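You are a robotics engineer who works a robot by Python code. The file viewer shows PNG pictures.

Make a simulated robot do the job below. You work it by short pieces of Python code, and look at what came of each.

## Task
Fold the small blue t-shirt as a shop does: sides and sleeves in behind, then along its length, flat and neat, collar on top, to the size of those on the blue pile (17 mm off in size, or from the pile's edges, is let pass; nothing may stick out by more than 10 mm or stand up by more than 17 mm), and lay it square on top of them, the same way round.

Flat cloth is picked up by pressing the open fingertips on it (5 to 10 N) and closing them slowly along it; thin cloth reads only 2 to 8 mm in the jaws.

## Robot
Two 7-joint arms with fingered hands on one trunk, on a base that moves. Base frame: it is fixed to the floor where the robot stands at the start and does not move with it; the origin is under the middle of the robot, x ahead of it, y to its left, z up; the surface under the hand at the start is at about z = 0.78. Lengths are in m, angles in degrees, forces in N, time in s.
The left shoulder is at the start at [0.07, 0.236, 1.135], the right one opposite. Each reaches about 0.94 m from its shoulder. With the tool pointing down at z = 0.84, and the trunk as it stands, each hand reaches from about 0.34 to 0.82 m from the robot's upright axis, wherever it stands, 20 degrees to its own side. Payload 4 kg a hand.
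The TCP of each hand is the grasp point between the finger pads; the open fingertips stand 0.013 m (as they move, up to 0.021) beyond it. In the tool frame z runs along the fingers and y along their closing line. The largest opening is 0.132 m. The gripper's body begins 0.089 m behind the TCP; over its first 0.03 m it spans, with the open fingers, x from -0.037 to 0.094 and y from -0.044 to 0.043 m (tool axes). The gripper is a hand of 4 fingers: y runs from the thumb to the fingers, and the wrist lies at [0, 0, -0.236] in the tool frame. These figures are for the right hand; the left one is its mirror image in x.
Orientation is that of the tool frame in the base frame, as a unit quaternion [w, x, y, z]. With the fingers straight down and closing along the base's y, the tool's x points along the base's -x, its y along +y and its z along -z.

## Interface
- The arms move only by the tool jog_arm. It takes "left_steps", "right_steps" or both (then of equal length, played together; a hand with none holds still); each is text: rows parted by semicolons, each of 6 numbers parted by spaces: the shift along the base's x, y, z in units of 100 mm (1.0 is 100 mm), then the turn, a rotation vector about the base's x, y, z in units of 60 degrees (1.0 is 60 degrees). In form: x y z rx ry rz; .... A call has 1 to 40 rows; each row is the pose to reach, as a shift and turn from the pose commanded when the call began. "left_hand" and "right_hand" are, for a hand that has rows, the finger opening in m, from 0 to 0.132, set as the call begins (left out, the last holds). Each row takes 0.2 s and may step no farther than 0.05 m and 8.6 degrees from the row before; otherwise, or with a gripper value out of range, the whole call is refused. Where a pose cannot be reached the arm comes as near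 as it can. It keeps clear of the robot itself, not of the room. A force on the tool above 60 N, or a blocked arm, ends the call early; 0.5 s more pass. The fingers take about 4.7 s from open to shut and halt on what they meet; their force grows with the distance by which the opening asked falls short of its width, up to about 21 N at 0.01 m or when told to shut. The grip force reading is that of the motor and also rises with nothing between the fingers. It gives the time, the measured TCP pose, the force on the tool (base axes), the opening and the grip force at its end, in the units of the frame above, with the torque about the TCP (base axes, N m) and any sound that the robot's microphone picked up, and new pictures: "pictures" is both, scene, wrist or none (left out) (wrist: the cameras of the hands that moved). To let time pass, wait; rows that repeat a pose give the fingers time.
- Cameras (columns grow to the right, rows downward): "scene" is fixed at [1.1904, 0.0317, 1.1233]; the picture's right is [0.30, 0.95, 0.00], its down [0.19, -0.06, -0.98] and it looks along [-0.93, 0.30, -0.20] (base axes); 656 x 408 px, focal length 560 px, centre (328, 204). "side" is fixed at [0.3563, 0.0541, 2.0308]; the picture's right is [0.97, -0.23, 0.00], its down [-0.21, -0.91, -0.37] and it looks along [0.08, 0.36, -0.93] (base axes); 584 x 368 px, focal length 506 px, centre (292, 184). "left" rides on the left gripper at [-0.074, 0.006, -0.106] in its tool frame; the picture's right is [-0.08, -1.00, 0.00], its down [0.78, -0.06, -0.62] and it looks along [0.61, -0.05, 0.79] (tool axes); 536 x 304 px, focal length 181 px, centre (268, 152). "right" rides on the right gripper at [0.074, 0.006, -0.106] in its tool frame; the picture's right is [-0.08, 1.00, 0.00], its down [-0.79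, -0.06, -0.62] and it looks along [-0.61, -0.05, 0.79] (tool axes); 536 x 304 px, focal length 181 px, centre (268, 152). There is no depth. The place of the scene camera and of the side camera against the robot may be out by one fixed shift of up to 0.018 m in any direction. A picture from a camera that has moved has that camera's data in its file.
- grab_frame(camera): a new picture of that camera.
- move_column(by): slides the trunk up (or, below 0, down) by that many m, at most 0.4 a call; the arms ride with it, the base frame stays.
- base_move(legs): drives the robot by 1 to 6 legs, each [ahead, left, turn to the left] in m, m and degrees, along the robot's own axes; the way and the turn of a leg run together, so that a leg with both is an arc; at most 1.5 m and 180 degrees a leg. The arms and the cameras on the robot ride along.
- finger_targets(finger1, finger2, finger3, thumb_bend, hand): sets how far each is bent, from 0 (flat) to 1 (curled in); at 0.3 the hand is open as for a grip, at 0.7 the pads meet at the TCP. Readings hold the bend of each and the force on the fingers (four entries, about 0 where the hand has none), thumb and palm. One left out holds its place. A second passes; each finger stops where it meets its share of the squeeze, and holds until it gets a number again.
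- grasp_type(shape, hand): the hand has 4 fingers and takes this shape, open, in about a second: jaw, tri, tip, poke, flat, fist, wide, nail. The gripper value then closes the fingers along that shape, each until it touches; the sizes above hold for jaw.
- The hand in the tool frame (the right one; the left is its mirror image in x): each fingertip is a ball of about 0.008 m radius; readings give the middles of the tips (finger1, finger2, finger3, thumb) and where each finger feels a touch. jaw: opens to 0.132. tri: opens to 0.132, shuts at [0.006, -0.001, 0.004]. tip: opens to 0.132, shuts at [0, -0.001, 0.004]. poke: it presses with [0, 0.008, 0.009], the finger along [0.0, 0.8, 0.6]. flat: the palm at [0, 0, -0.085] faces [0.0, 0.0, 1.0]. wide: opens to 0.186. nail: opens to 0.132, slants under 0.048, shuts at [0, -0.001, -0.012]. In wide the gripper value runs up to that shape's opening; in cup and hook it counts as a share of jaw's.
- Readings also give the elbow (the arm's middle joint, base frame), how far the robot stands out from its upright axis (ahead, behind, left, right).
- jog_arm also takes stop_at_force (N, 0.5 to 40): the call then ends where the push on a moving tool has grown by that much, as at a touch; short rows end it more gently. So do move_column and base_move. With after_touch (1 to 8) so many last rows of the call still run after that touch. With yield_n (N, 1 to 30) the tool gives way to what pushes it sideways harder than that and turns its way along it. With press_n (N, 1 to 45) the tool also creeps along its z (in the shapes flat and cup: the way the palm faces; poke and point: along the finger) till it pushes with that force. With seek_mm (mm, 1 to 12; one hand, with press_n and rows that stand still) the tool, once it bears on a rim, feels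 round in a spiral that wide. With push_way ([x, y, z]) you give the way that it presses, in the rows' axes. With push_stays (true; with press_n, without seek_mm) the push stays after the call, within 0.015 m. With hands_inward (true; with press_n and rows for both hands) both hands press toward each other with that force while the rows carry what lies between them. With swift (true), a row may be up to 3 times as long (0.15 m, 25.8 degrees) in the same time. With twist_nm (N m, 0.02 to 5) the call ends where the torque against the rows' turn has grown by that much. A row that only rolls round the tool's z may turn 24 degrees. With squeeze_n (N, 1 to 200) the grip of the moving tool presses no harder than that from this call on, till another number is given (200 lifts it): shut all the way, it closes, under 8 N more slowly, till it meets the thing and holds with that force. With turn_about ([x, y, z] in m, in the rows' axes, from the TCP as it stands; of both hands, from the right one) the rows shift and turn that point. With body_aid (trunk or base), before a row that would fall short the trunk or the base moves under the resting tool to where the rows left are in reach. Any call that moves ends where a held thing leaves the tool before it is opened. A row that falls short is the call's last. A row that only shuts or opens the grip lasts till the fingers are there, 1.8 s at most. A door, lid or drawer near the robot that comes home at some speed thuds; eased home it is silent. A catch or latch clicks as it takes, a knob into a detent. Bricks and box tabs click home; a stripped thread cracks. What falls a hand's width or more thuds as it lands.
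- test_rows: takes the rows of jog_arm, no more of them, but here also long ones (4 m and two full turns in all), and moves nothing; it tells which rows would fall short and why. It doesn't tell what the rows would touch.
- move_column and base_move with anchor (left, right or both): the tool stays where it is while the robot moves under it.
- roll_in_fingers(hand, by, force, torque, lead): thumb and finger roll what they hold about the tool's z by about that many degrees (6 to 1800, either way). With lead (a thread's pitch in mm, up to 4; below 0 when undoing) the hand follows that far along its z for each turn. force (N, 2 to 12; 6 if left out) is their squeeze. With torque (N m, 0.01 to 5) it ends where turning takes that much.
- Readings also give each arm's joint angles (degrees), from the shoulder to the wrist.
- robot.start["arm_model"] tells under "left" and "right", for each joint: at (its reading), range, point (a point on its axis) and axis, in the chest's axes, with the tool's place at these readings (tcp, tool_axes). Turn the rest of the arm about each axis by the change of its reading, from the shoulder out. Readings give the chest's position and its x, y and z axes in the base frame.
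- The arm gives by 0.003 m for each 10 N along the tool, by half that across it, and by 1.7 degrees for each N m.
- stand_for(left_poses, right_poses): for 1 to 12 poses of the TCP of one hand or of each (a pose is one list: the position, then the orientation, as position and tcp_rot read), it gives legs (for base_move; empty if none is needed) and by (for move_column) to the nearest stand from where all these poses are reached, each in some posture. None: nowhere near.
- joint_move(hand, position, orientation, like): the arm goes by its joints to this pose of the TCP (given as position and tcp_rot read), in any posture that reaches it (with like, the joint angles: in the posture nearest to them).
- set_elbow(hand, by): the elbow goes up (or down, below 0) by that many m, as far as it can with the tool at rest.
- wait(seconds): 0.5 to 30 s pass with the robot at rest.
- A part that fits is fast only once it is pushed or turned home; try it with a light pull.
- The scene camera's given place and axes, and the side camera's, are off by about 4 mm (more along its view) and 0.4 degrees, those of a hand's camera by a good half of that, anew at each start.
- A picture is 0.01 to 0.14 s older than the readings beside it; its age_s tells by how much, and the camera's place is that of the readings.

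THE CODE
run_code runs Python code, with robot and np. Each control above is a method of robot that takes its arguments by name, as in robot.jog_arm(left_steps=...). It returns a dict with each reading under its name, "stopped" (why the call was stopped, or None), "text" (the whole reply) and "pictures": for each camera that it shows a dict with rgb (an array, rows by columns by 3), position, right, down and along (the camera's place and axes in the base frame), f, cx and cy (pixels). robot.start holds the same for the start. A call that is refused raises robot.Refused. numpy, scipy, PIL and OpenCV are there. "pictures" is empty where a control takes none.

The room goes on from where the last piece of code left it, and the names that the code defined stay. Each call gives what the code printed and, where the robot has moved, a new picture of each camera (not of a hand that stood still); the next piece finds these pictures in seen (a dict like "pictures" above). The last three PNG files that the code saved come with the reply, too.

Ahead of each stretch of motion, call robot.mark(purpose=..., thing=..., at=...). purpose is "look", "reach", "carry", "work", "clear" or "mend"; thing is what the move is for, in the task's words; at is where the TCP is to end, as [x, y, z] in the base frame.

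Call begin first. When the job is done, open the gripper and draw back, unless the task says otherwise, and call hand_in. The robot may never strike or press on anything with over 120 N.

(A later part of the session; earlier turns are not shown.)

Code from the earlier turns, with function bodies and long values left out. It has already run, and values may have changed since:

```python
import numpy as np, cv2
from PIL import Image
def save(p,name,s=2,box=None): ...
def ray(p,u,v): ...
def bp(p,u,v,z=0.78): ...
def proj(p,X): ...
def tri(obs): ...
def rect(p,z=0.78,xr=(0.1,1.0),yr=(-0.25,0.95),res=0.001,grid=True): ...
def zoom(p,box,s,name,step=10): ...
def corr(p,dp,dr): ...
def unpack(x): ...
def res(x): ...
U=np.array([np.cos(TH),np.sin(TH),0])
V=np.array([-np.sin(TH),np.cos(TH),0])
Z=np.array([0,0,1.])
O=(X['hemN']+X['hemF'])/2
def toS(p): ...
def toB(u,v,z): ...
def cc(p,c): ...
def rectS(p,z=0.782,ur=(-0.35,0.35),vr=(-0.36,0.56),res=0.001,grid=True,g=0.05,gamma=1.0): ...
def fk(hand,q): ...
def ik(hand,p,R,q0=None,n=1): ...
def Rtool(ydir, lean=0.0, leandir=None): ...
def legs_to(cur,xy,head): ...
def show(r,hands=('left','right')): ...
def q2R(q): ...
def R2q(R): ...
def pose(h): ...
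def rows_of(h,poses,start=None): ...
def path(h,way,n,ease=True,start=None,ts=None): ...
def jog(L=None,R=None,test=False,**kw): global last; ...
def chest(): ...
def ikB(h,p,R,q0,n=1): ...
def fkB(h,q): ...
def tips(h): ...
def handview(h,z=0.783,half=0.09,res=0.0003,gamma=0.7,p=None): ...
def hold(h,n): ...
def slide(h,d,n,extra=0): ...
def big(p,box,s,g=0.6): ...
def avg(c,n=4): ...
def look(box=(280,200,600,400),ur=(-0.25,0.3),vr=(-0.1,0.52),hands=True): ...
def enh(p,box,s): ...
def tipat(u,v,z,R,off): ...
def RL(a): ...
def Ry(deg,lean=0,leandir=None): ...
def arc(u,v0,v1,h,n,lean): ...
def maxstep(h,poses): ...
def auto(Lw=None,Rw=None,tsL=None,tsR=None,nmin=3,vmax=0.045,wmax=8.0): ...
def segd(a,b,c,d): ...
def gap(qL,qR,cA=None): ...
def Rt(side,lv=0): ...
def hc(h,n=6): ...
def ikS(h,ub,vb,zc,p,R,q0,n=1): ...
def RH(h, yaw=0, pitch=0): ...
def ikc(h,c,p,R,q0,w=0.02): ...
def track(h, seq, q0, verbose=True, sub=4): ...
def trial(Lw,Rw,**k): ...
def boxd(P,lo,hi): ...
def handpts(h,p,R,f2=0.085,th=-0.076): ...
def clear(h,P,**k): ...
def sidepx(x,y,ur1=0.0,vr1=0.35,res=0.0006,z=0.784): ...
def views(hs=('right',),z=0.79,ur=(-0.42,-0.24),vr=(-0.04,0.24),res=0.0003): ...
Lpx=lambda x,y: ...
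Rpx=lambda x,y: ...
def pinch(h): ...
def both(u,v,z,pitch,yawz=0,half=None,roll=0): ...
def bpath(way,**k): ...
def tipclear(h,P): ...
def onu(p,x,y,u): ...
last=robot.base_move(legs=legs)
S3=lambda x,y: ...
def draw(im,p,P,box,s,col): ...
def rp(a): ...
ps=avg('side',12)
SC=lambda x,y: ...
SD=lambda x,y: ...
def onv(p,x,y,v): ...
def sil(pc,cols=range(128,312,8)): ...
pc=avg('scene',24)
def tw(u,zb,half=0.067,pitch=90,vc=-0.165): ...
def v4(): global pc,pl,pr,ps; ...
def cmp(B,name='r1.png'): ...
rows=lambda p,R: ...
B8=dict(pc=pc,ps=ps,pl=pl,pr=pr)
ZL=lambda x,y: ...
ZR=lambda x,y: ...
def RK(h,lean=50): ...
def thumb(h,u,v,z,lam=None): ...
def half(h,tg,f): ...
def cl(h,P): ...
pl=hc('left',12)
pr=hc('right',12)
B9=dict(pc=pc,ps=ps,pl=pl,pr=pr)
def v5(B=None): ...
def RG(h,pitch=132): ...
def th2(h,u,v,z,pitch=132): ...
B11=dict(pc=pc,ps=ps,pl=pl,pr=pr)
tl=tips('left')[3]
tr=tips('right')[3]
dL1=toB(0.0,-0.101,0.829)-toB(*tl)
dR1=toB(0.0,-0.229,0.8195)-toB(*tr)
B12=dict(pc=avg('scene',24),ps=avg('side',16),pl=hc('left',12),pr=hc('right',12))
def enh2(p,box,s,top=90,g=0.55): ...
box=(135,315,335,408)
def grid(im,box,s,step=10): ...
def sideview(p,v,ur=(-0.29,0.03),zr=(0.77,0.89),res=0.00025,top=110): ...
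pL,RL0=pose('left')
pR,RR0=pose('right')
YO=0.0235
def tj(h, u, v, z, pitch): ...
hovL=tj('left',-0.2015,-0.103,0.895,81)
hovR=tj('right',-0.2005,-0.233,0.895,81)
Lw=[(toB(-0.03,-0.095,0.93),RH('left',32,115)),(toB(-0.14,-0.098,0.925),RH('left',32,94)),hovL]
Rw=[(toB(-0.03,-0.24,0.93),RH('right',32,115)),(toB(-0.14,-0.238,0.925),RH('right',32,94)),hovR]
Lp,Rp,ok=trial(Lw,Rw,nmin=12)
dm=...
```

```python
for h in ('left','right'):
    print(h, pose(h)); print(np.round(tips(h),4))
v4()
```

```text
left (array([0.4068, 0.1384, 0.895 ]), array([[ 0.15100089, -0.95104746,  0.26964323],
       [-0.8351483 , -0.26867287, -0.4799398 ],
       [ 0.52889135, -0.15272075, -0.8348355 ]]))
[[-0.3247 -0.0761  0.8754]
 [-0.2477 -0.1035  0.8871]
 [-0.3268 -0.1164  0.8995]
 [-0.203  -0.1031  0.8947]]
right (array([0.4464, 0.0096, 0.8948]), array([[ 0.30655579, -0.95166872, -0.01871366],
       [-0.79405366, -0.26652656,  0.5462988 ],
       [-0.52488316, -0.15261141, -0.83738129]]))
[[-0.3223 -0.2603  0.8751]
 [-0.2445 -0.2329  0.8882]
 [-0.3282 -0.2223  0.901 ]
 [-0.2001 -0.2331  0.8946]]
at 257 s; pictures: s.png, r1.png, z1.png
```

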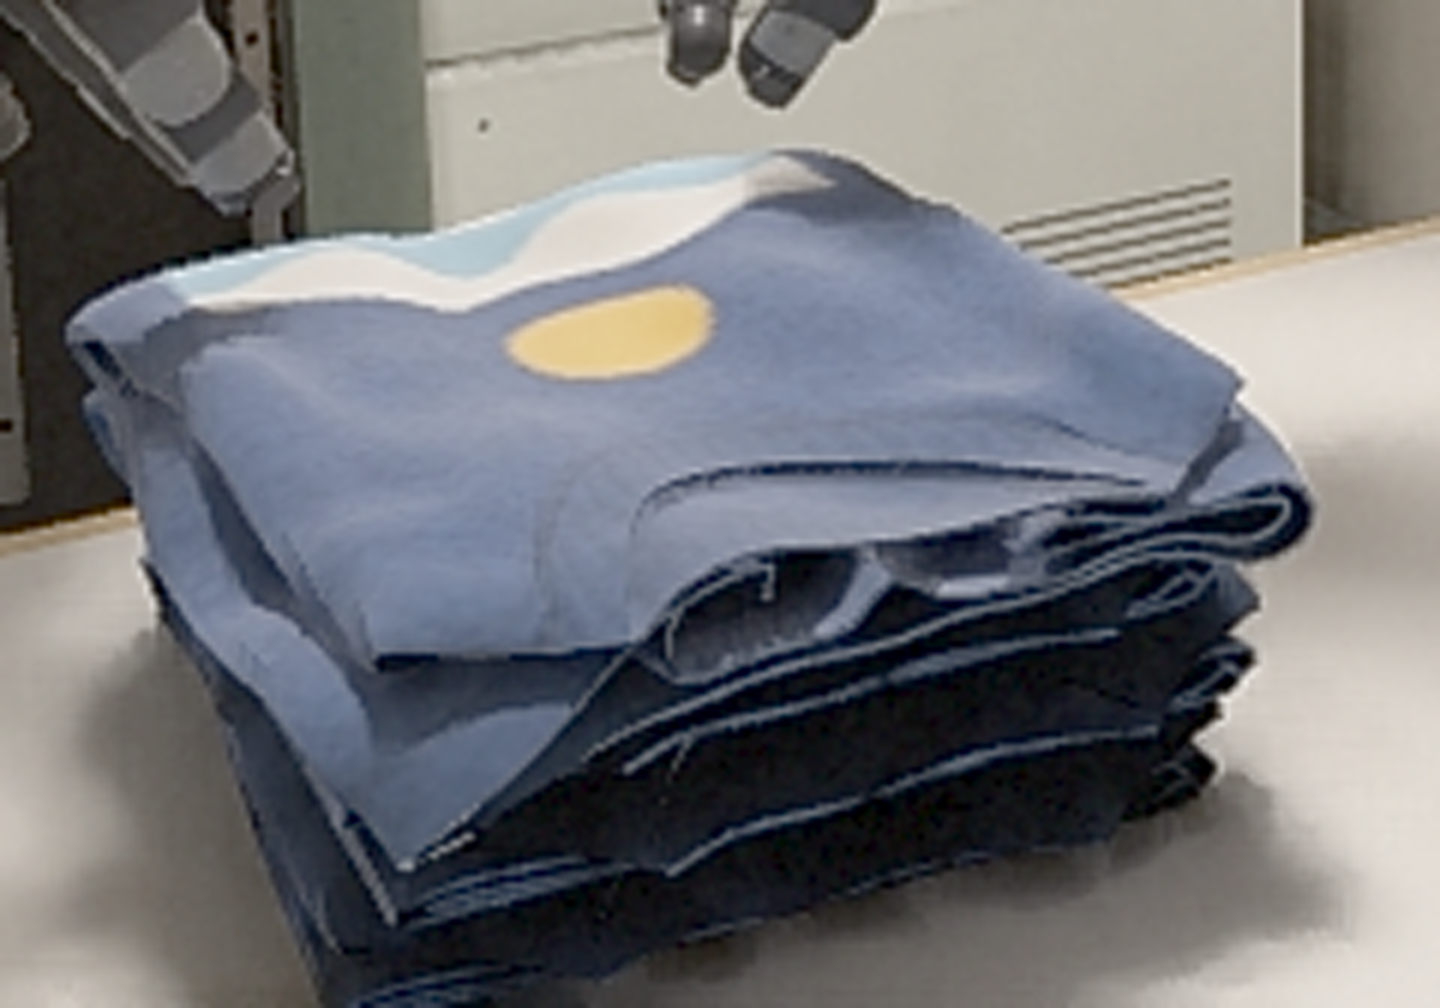

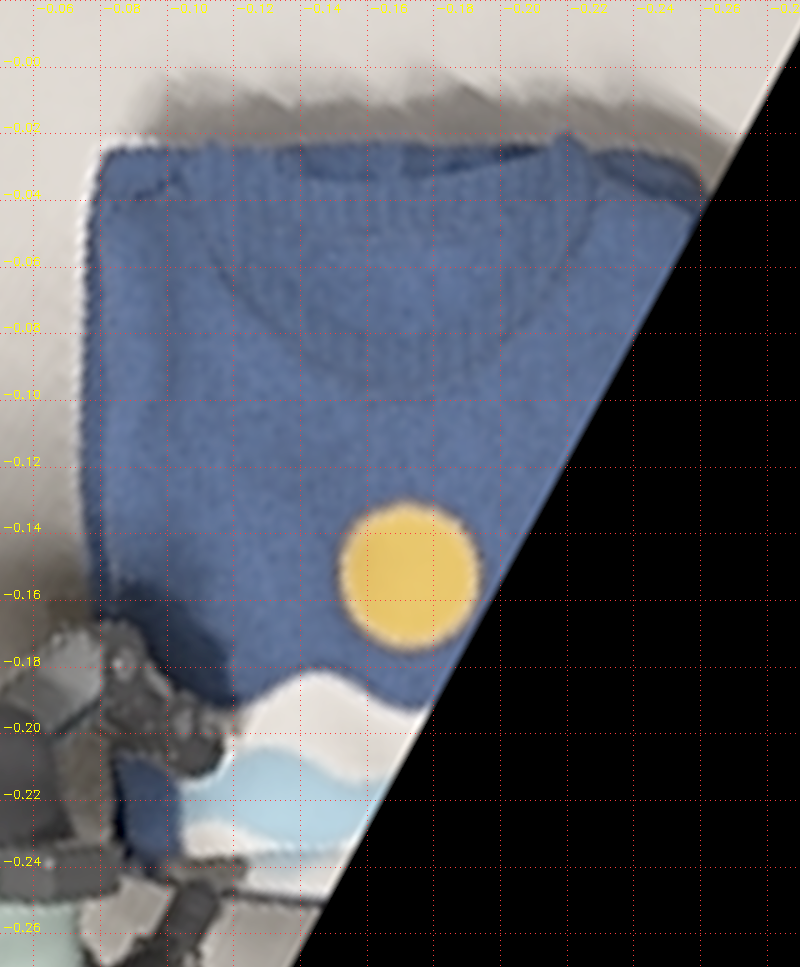

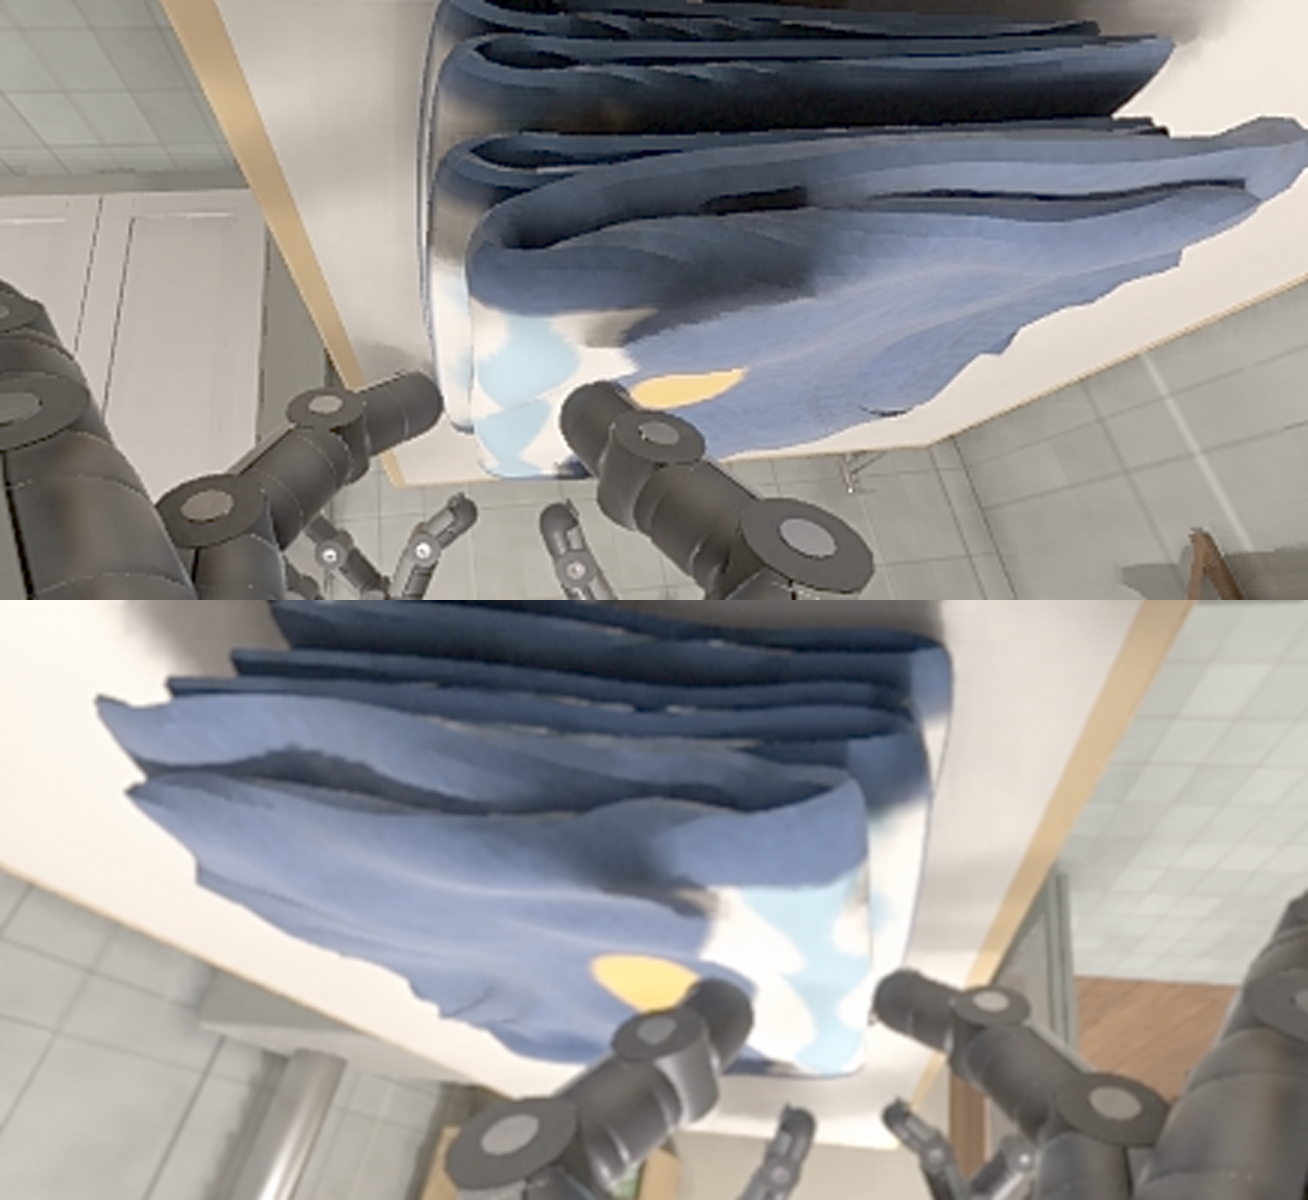

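```python
B0=dict(pc=pc,ps=ps,pl=pl,pr=pr)
pL,RL_=pose('left'); pR,RR_=pose('right')
dL=-Z*0.0322; dR=-Z*0.0332-U*0.001
Lp=path('left',[(pL+dL,RL_)],7); Rp=path('right',[(pR+dR,RR_)],7)
t=jog(Lp,Rp,test=True)
if 'fall short' not in t['text']:
    robot.mark(purpose='reach',thing='small blue t-shirt',at=list(pL+dL))
    jog(Lp,Rp,stop_at_force=6)
    for h in ('left','right'): print(np.round(tips(h)[[1,3]],4))
    v4()
```

```text
every row is in reach
left fingertips at the last pose, as now bent (base frame): [[0.306, 0.136, 0.843], [0.388, 0.13, 0.855], [0.314, 0.097, 0.867], [0.431, 0.143, 0.863]]
right fingertips at the last pose, as now bent (base frame): [[0.356, -0.042, 0.842], [0.424, 0.006, 0.854], [0.34, -0.007, 0.868], [0.466, 0.017, 0.861]]
t 258.8 stopped None base [0.0707, -0.0148, 16.1] chest [0.0699, -0.0142, 1.2169]
left S [-0.2265 -0.1009  0.8628] F [-0.1, -0.2, 0.4] w 0.0273 gf 0.1 ff [0.0, 0.0, 0.1, 0.1, 0.0, 0.1] q [98.7, 48.8, -123.7, 137.1, -31.8, -16.3, -19.5]
right S [-0.2246 -0.2356  0.8615] F [0.1, 0.1, 0.9] w 0.0267 gf 0.1 ff [0.0, 0.0, 0.0, 0.1, 0.0, 0.0] q [97.0, 56.7, -121.6, 138.2, -35.2, -14.5, -23.8]
[[-0.2477 -0.1036  0.8549]
 [-0.2031 -0.1032  0.8625]]
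[[-0.246  -0.2329  0.8549]
 [-0.2016 -0.2331  0.8613]]
at 259 s; pictures: scene, right, left, side, s.png, r1.png, z1.png
```

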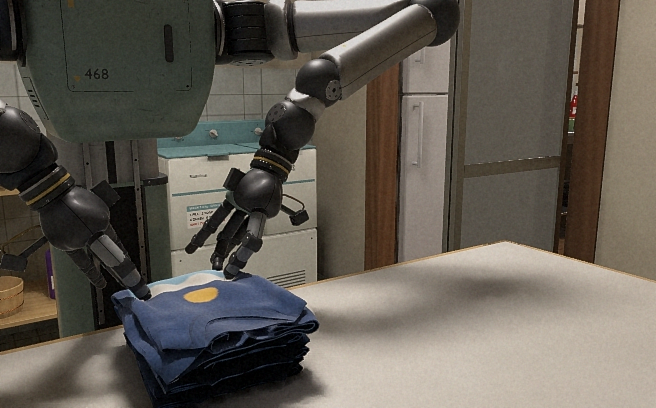

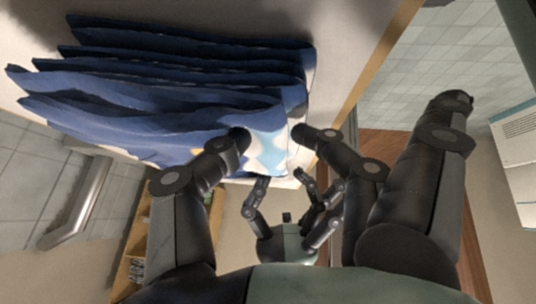

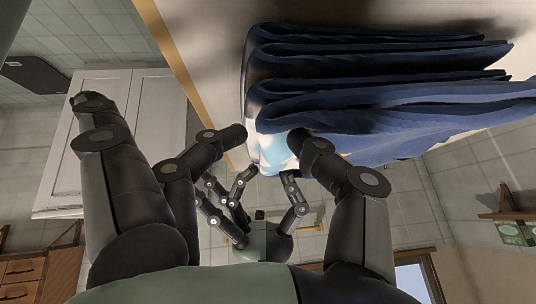

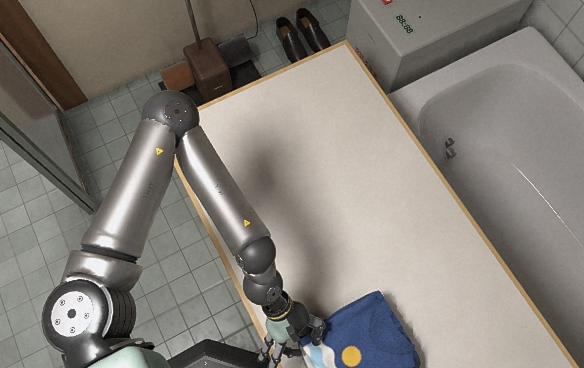

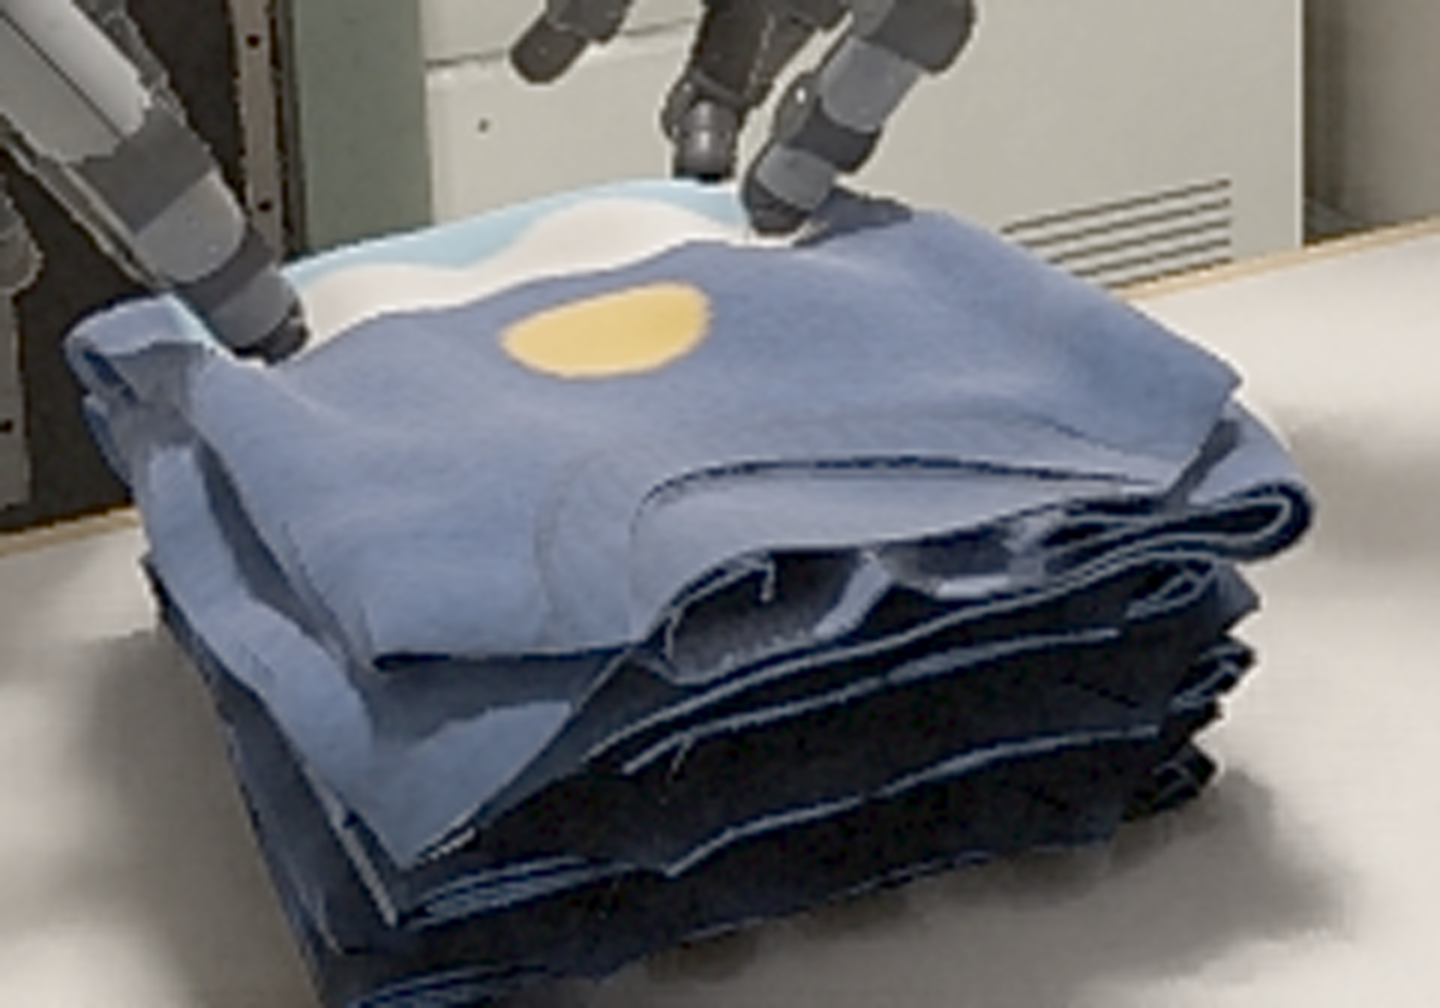

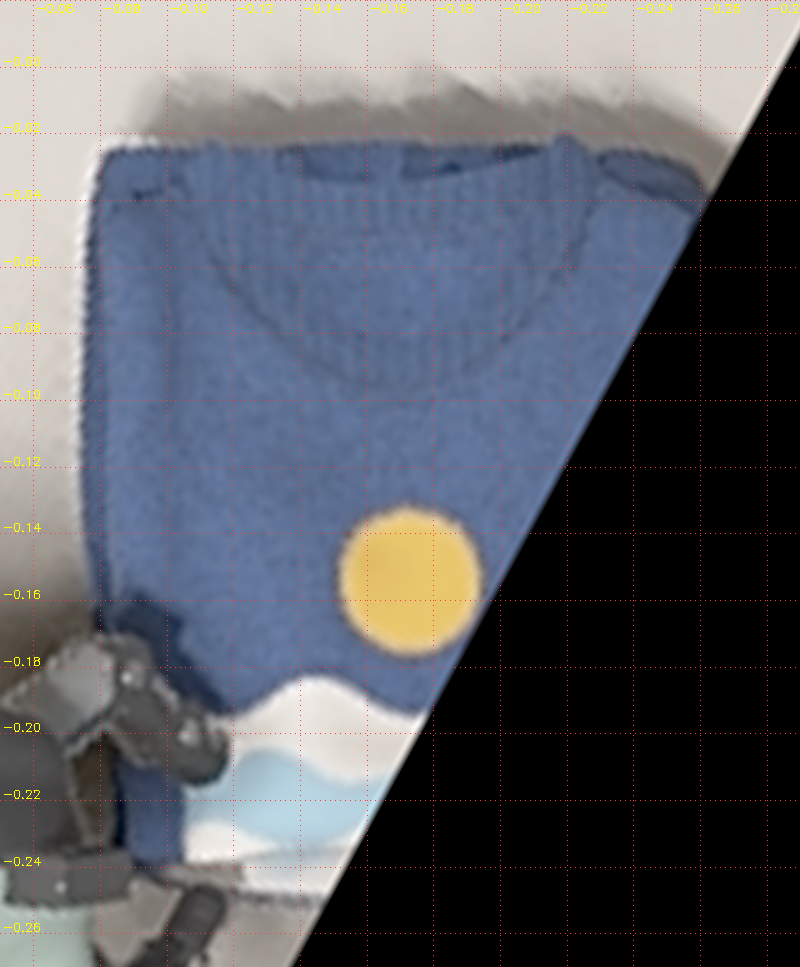

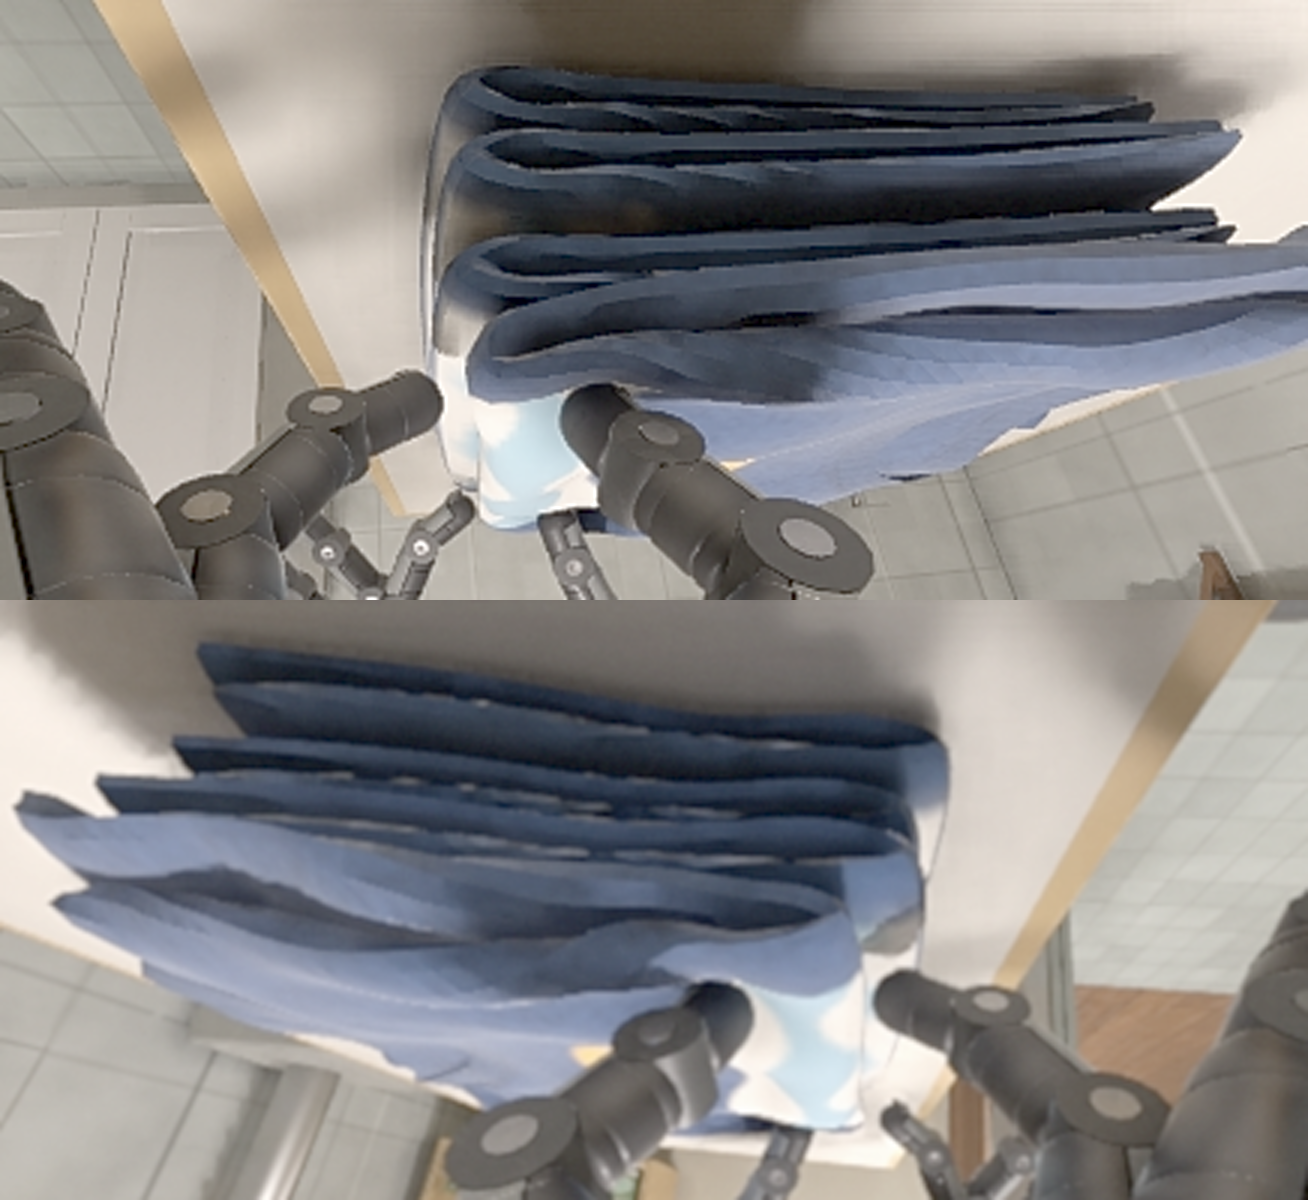

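```python
tl=tips('left')[3]; tr=tips('right')[3]
eL=tipat(tl[0]-0.001,tl[1],tl[2]+0.0003,RH('left',32,87),[0,-0.016,0.004]); eR=tipat(tr[0]-0.001,tr[1],tr[2]+0.0008,RH('right',32,87),[0,-0.016,0.004])
print(toS(eL[0]),toS(eR[0]),last['left_fingertips'],last['right_fingertips'])
Lp=path('left',[eL],4,ease=False); Rp=path('right',[eR],4,ease=False)
Lp+= [Lp[-1]]*3; Rp+=[Rp[-1]]*3
t=jog(Lp,Rp,test=True)
if 'fall short' not in t['text']:
    robot.mark(purpose='reach',thing='small blue t-shirt',at=list(eL[0]))
    jog(Lp,Rp,left_hand=0,right_hand=0)
    for h in ('left','right'): print(np.round(tips(h)[[1,3]],4))
    v4()
```

```text
[-0.22021679 -0.10109882  0.86537227] [-0.2187097  -0.23520158  0.86469029] [[-0.0233, 0.1001, -0.0096], [-0.0002, 0.0222, 0.0053], [0.0236, 0.0985, -0.0085], [-0.0001, -0.0231, 0.0045]] [[0.0234, 0.1009, -0.0095], [-0.0005, 0.0221, 0.0042], [-0.0229, 0.1028, -0.0118], [-0.0001, -0.0228, 0.0044]]
every row is in reach
left fingertips at the last pose, as now bent (base frame): [[0.311, 0.137, 0.856], [0.393, 0.132, 0.86], [0.321, 0.099, 0.879], [0.437, 0.144, 0.863]]
right fingertips at the last pose, as now bent (base frame): [[0.36, -0.04, 0.855], [0.429, 0.008, 0.859], [0.347, -0.004, 0.881], [0.472, 0.019, 0.862]]
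t 260.7 stopped None base [0.0706, -0.0148, 16.1] chest [0.0699, -0.0144, 1.2169]
left S [-0.22   -0.1012  0.8658] F [-0.3, 0.2, 1.8] w 0.0 gf 6.8 ff [0.1, 0.0, 0.0, 0.0, 0.0, 0.0] q [100.0, 47.6, -122.4, 133.2, -34.1, -7.4, -16.0]
right S [-0.2192 -0.2351  0.8653] F [0.1, -0.3, 1.2] w 0.0 gf 7.2 ff [0.0, 0.0, 0.0, 0.1, 0.1, 0.0] q [98.5, 54.9, -120.2, 134.5, -37.9, -6.3, -19.4]
[[-0.2273 -0.105   0.8592]
 [-0.2104 -0.1033  0.8619]]
[[-0.2278 -0.2315  0.8588]
 [-0.2079 -0.2321  0.8615]]
at 261 s; pictures: scene, right, left, side, s.png, r1.png, z1.png
```

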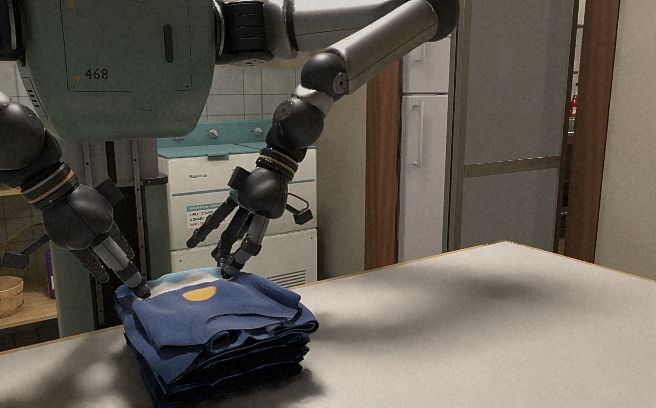

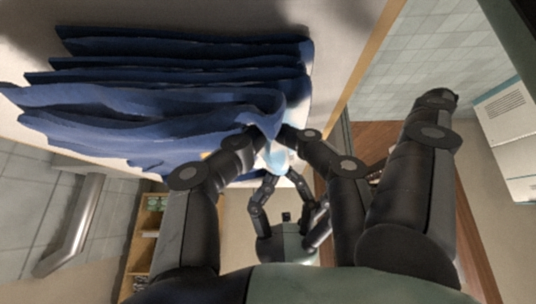

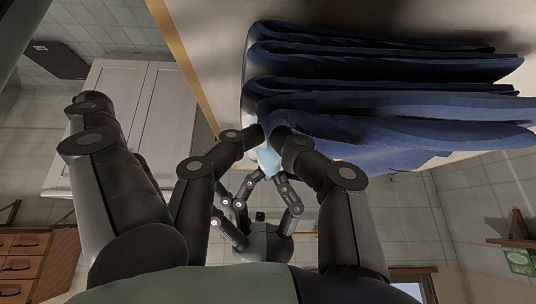

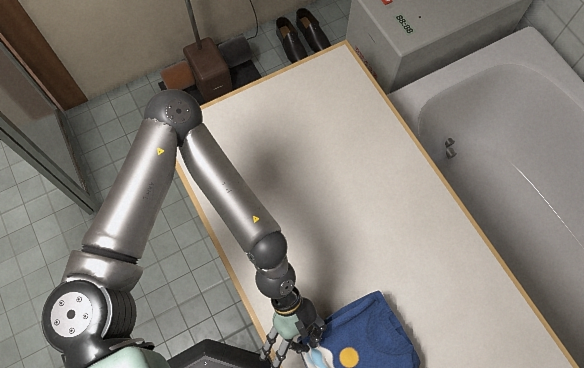

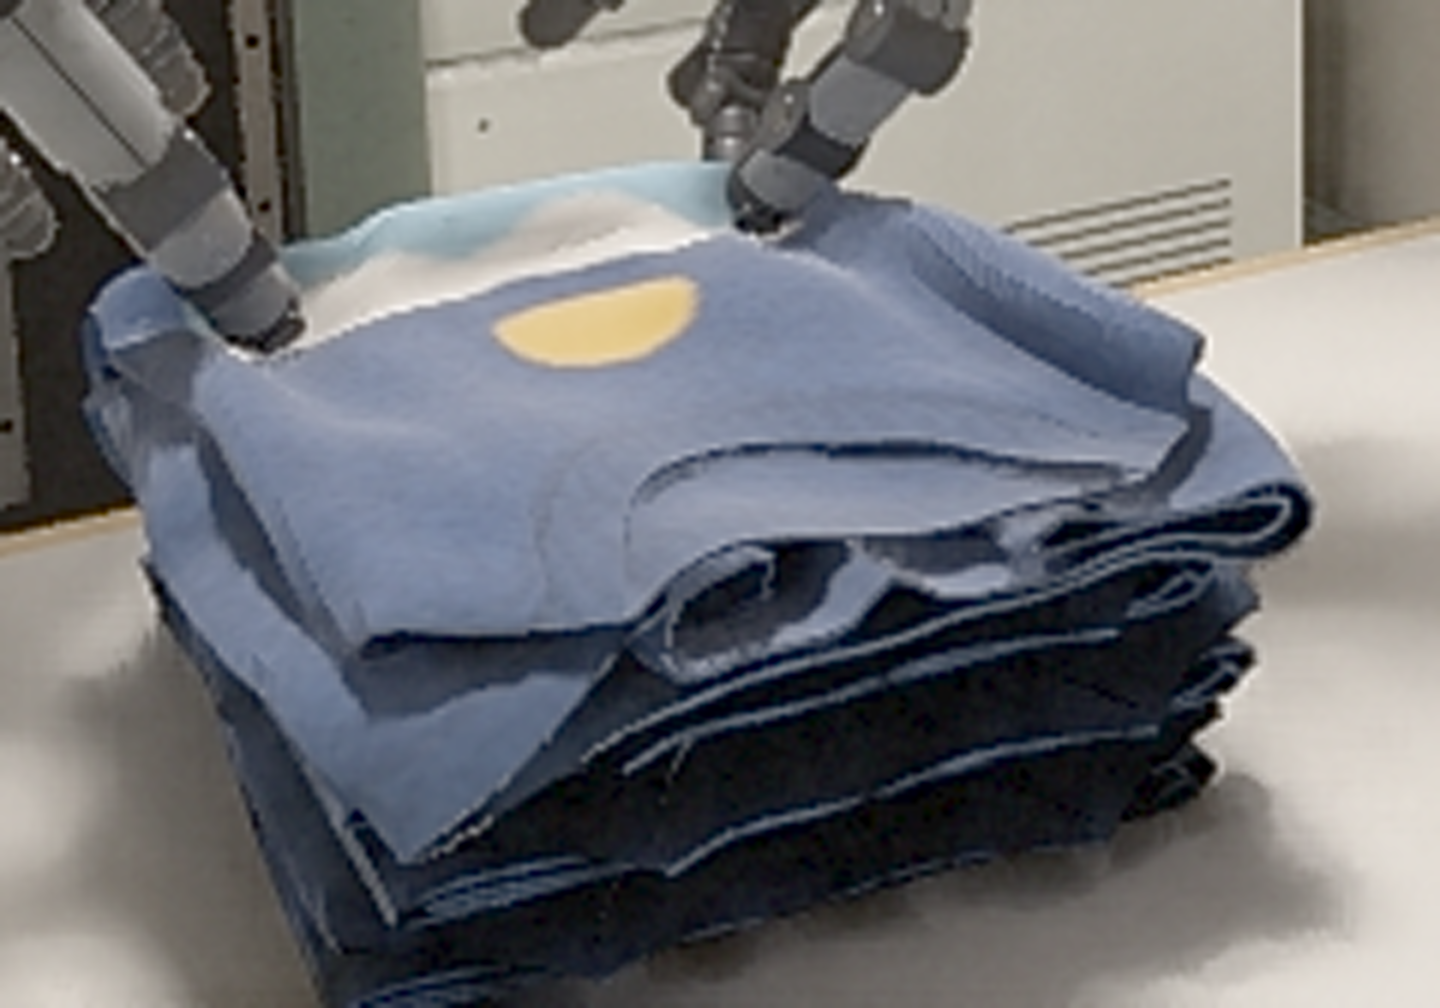

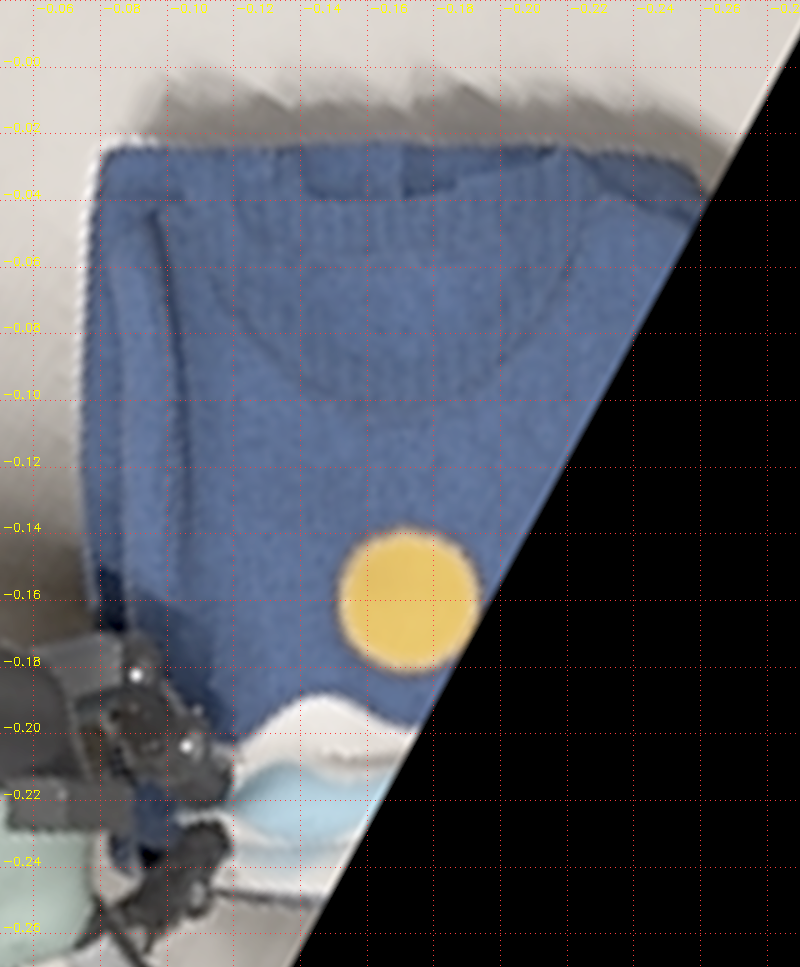

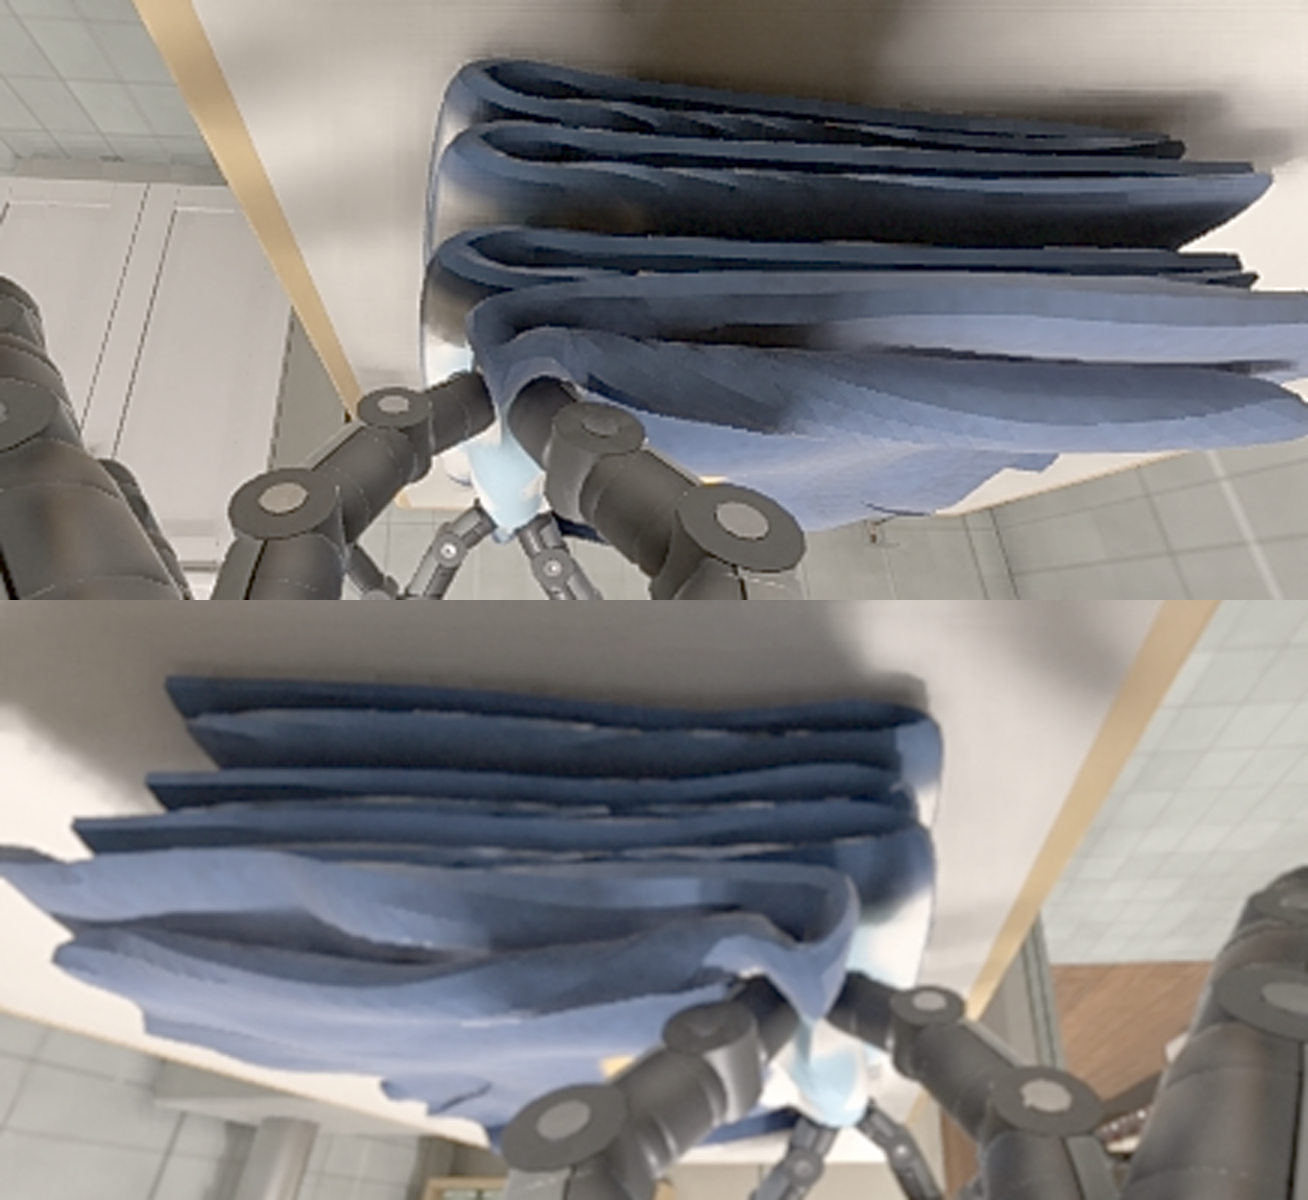

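```python
B1=dict(pc=pc,ps=ps,pl=pl,pr=pr)
W={}
for h,s in (('left',1),('right',-1)):
    p,R=pose(h)
    W[h]=[(p+Z*0.005-U*0.004+V*s*0.0003,rp(1)@R),(p+Z*0.007-U*0.011+V*s*0.0006,rp(2)@R),(p+Z*0.005-U*0.018+V*s*0.001,rp(3)@R)]
Lp=path('left',W['left'],7); Rp=path('right',W['right'],7)
t=jog(Lp,Rp,test=True)
if 'fall short' not in t['text']:
    robot.mark(purpose='carry',thing='small blue t-shirt',at=list(W['left'][-1][0]))
    jog(Lp,Rp)
    for h in ('left','right'): print(np.round(tips(h)[[1,3]],4))
    v4()
```

```text
every row is in reach
left fingertips at the last pose, as now bent (base frame): [[0.296, 0.133, 0.864], [0.389, 0.13, 0.864], [0.309, 0.095, 0.887], [0.406, 0.136, 0.866]]
right fingertips at the last pose, as now bent (base frame): [[0.349, -0.041, 0.86], [0.424, 0.006, 0.863], [0.335, -0.006, 0.888], [0.444, 0.01, 0.866]]
t 262.7 stopped None base [0.0707, -0.0148, 16.1] chest [0.0701, -0.0143, 1.2169]
left S [-0.2381 -0.1003  0.8707] F [0.2, 0.0, 0.8] w 0.0 gf 7.0 ff [0.1, 0.1, 0.0, 0.0, 0.0, 0.0] q [100.6, 48.0, -121.9, 135.1, -35.7, -5.9, -13.1]
right S [-0.2365 -0.2362  0.8695] F [0.4, 0.0, 0.2] w 0.0 gf 6.7 ff [0.0, 0.1, 0.0, 0.1, 0.0, 0.0] q [98.8, 55.6, -119.8, 136.3, -39.3, -4.7, -16.9]
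[[-0.2457 -0.104   0.8644]
 [-0.2287 -0.1023  0.8664]]
[[-0.2454 -0.2325  0.8635]
 [-0.2255 -0.2338  0.8662]]
at 263 s; pictures: scene, right, left, side, s.png, r1.png, z1.png
```

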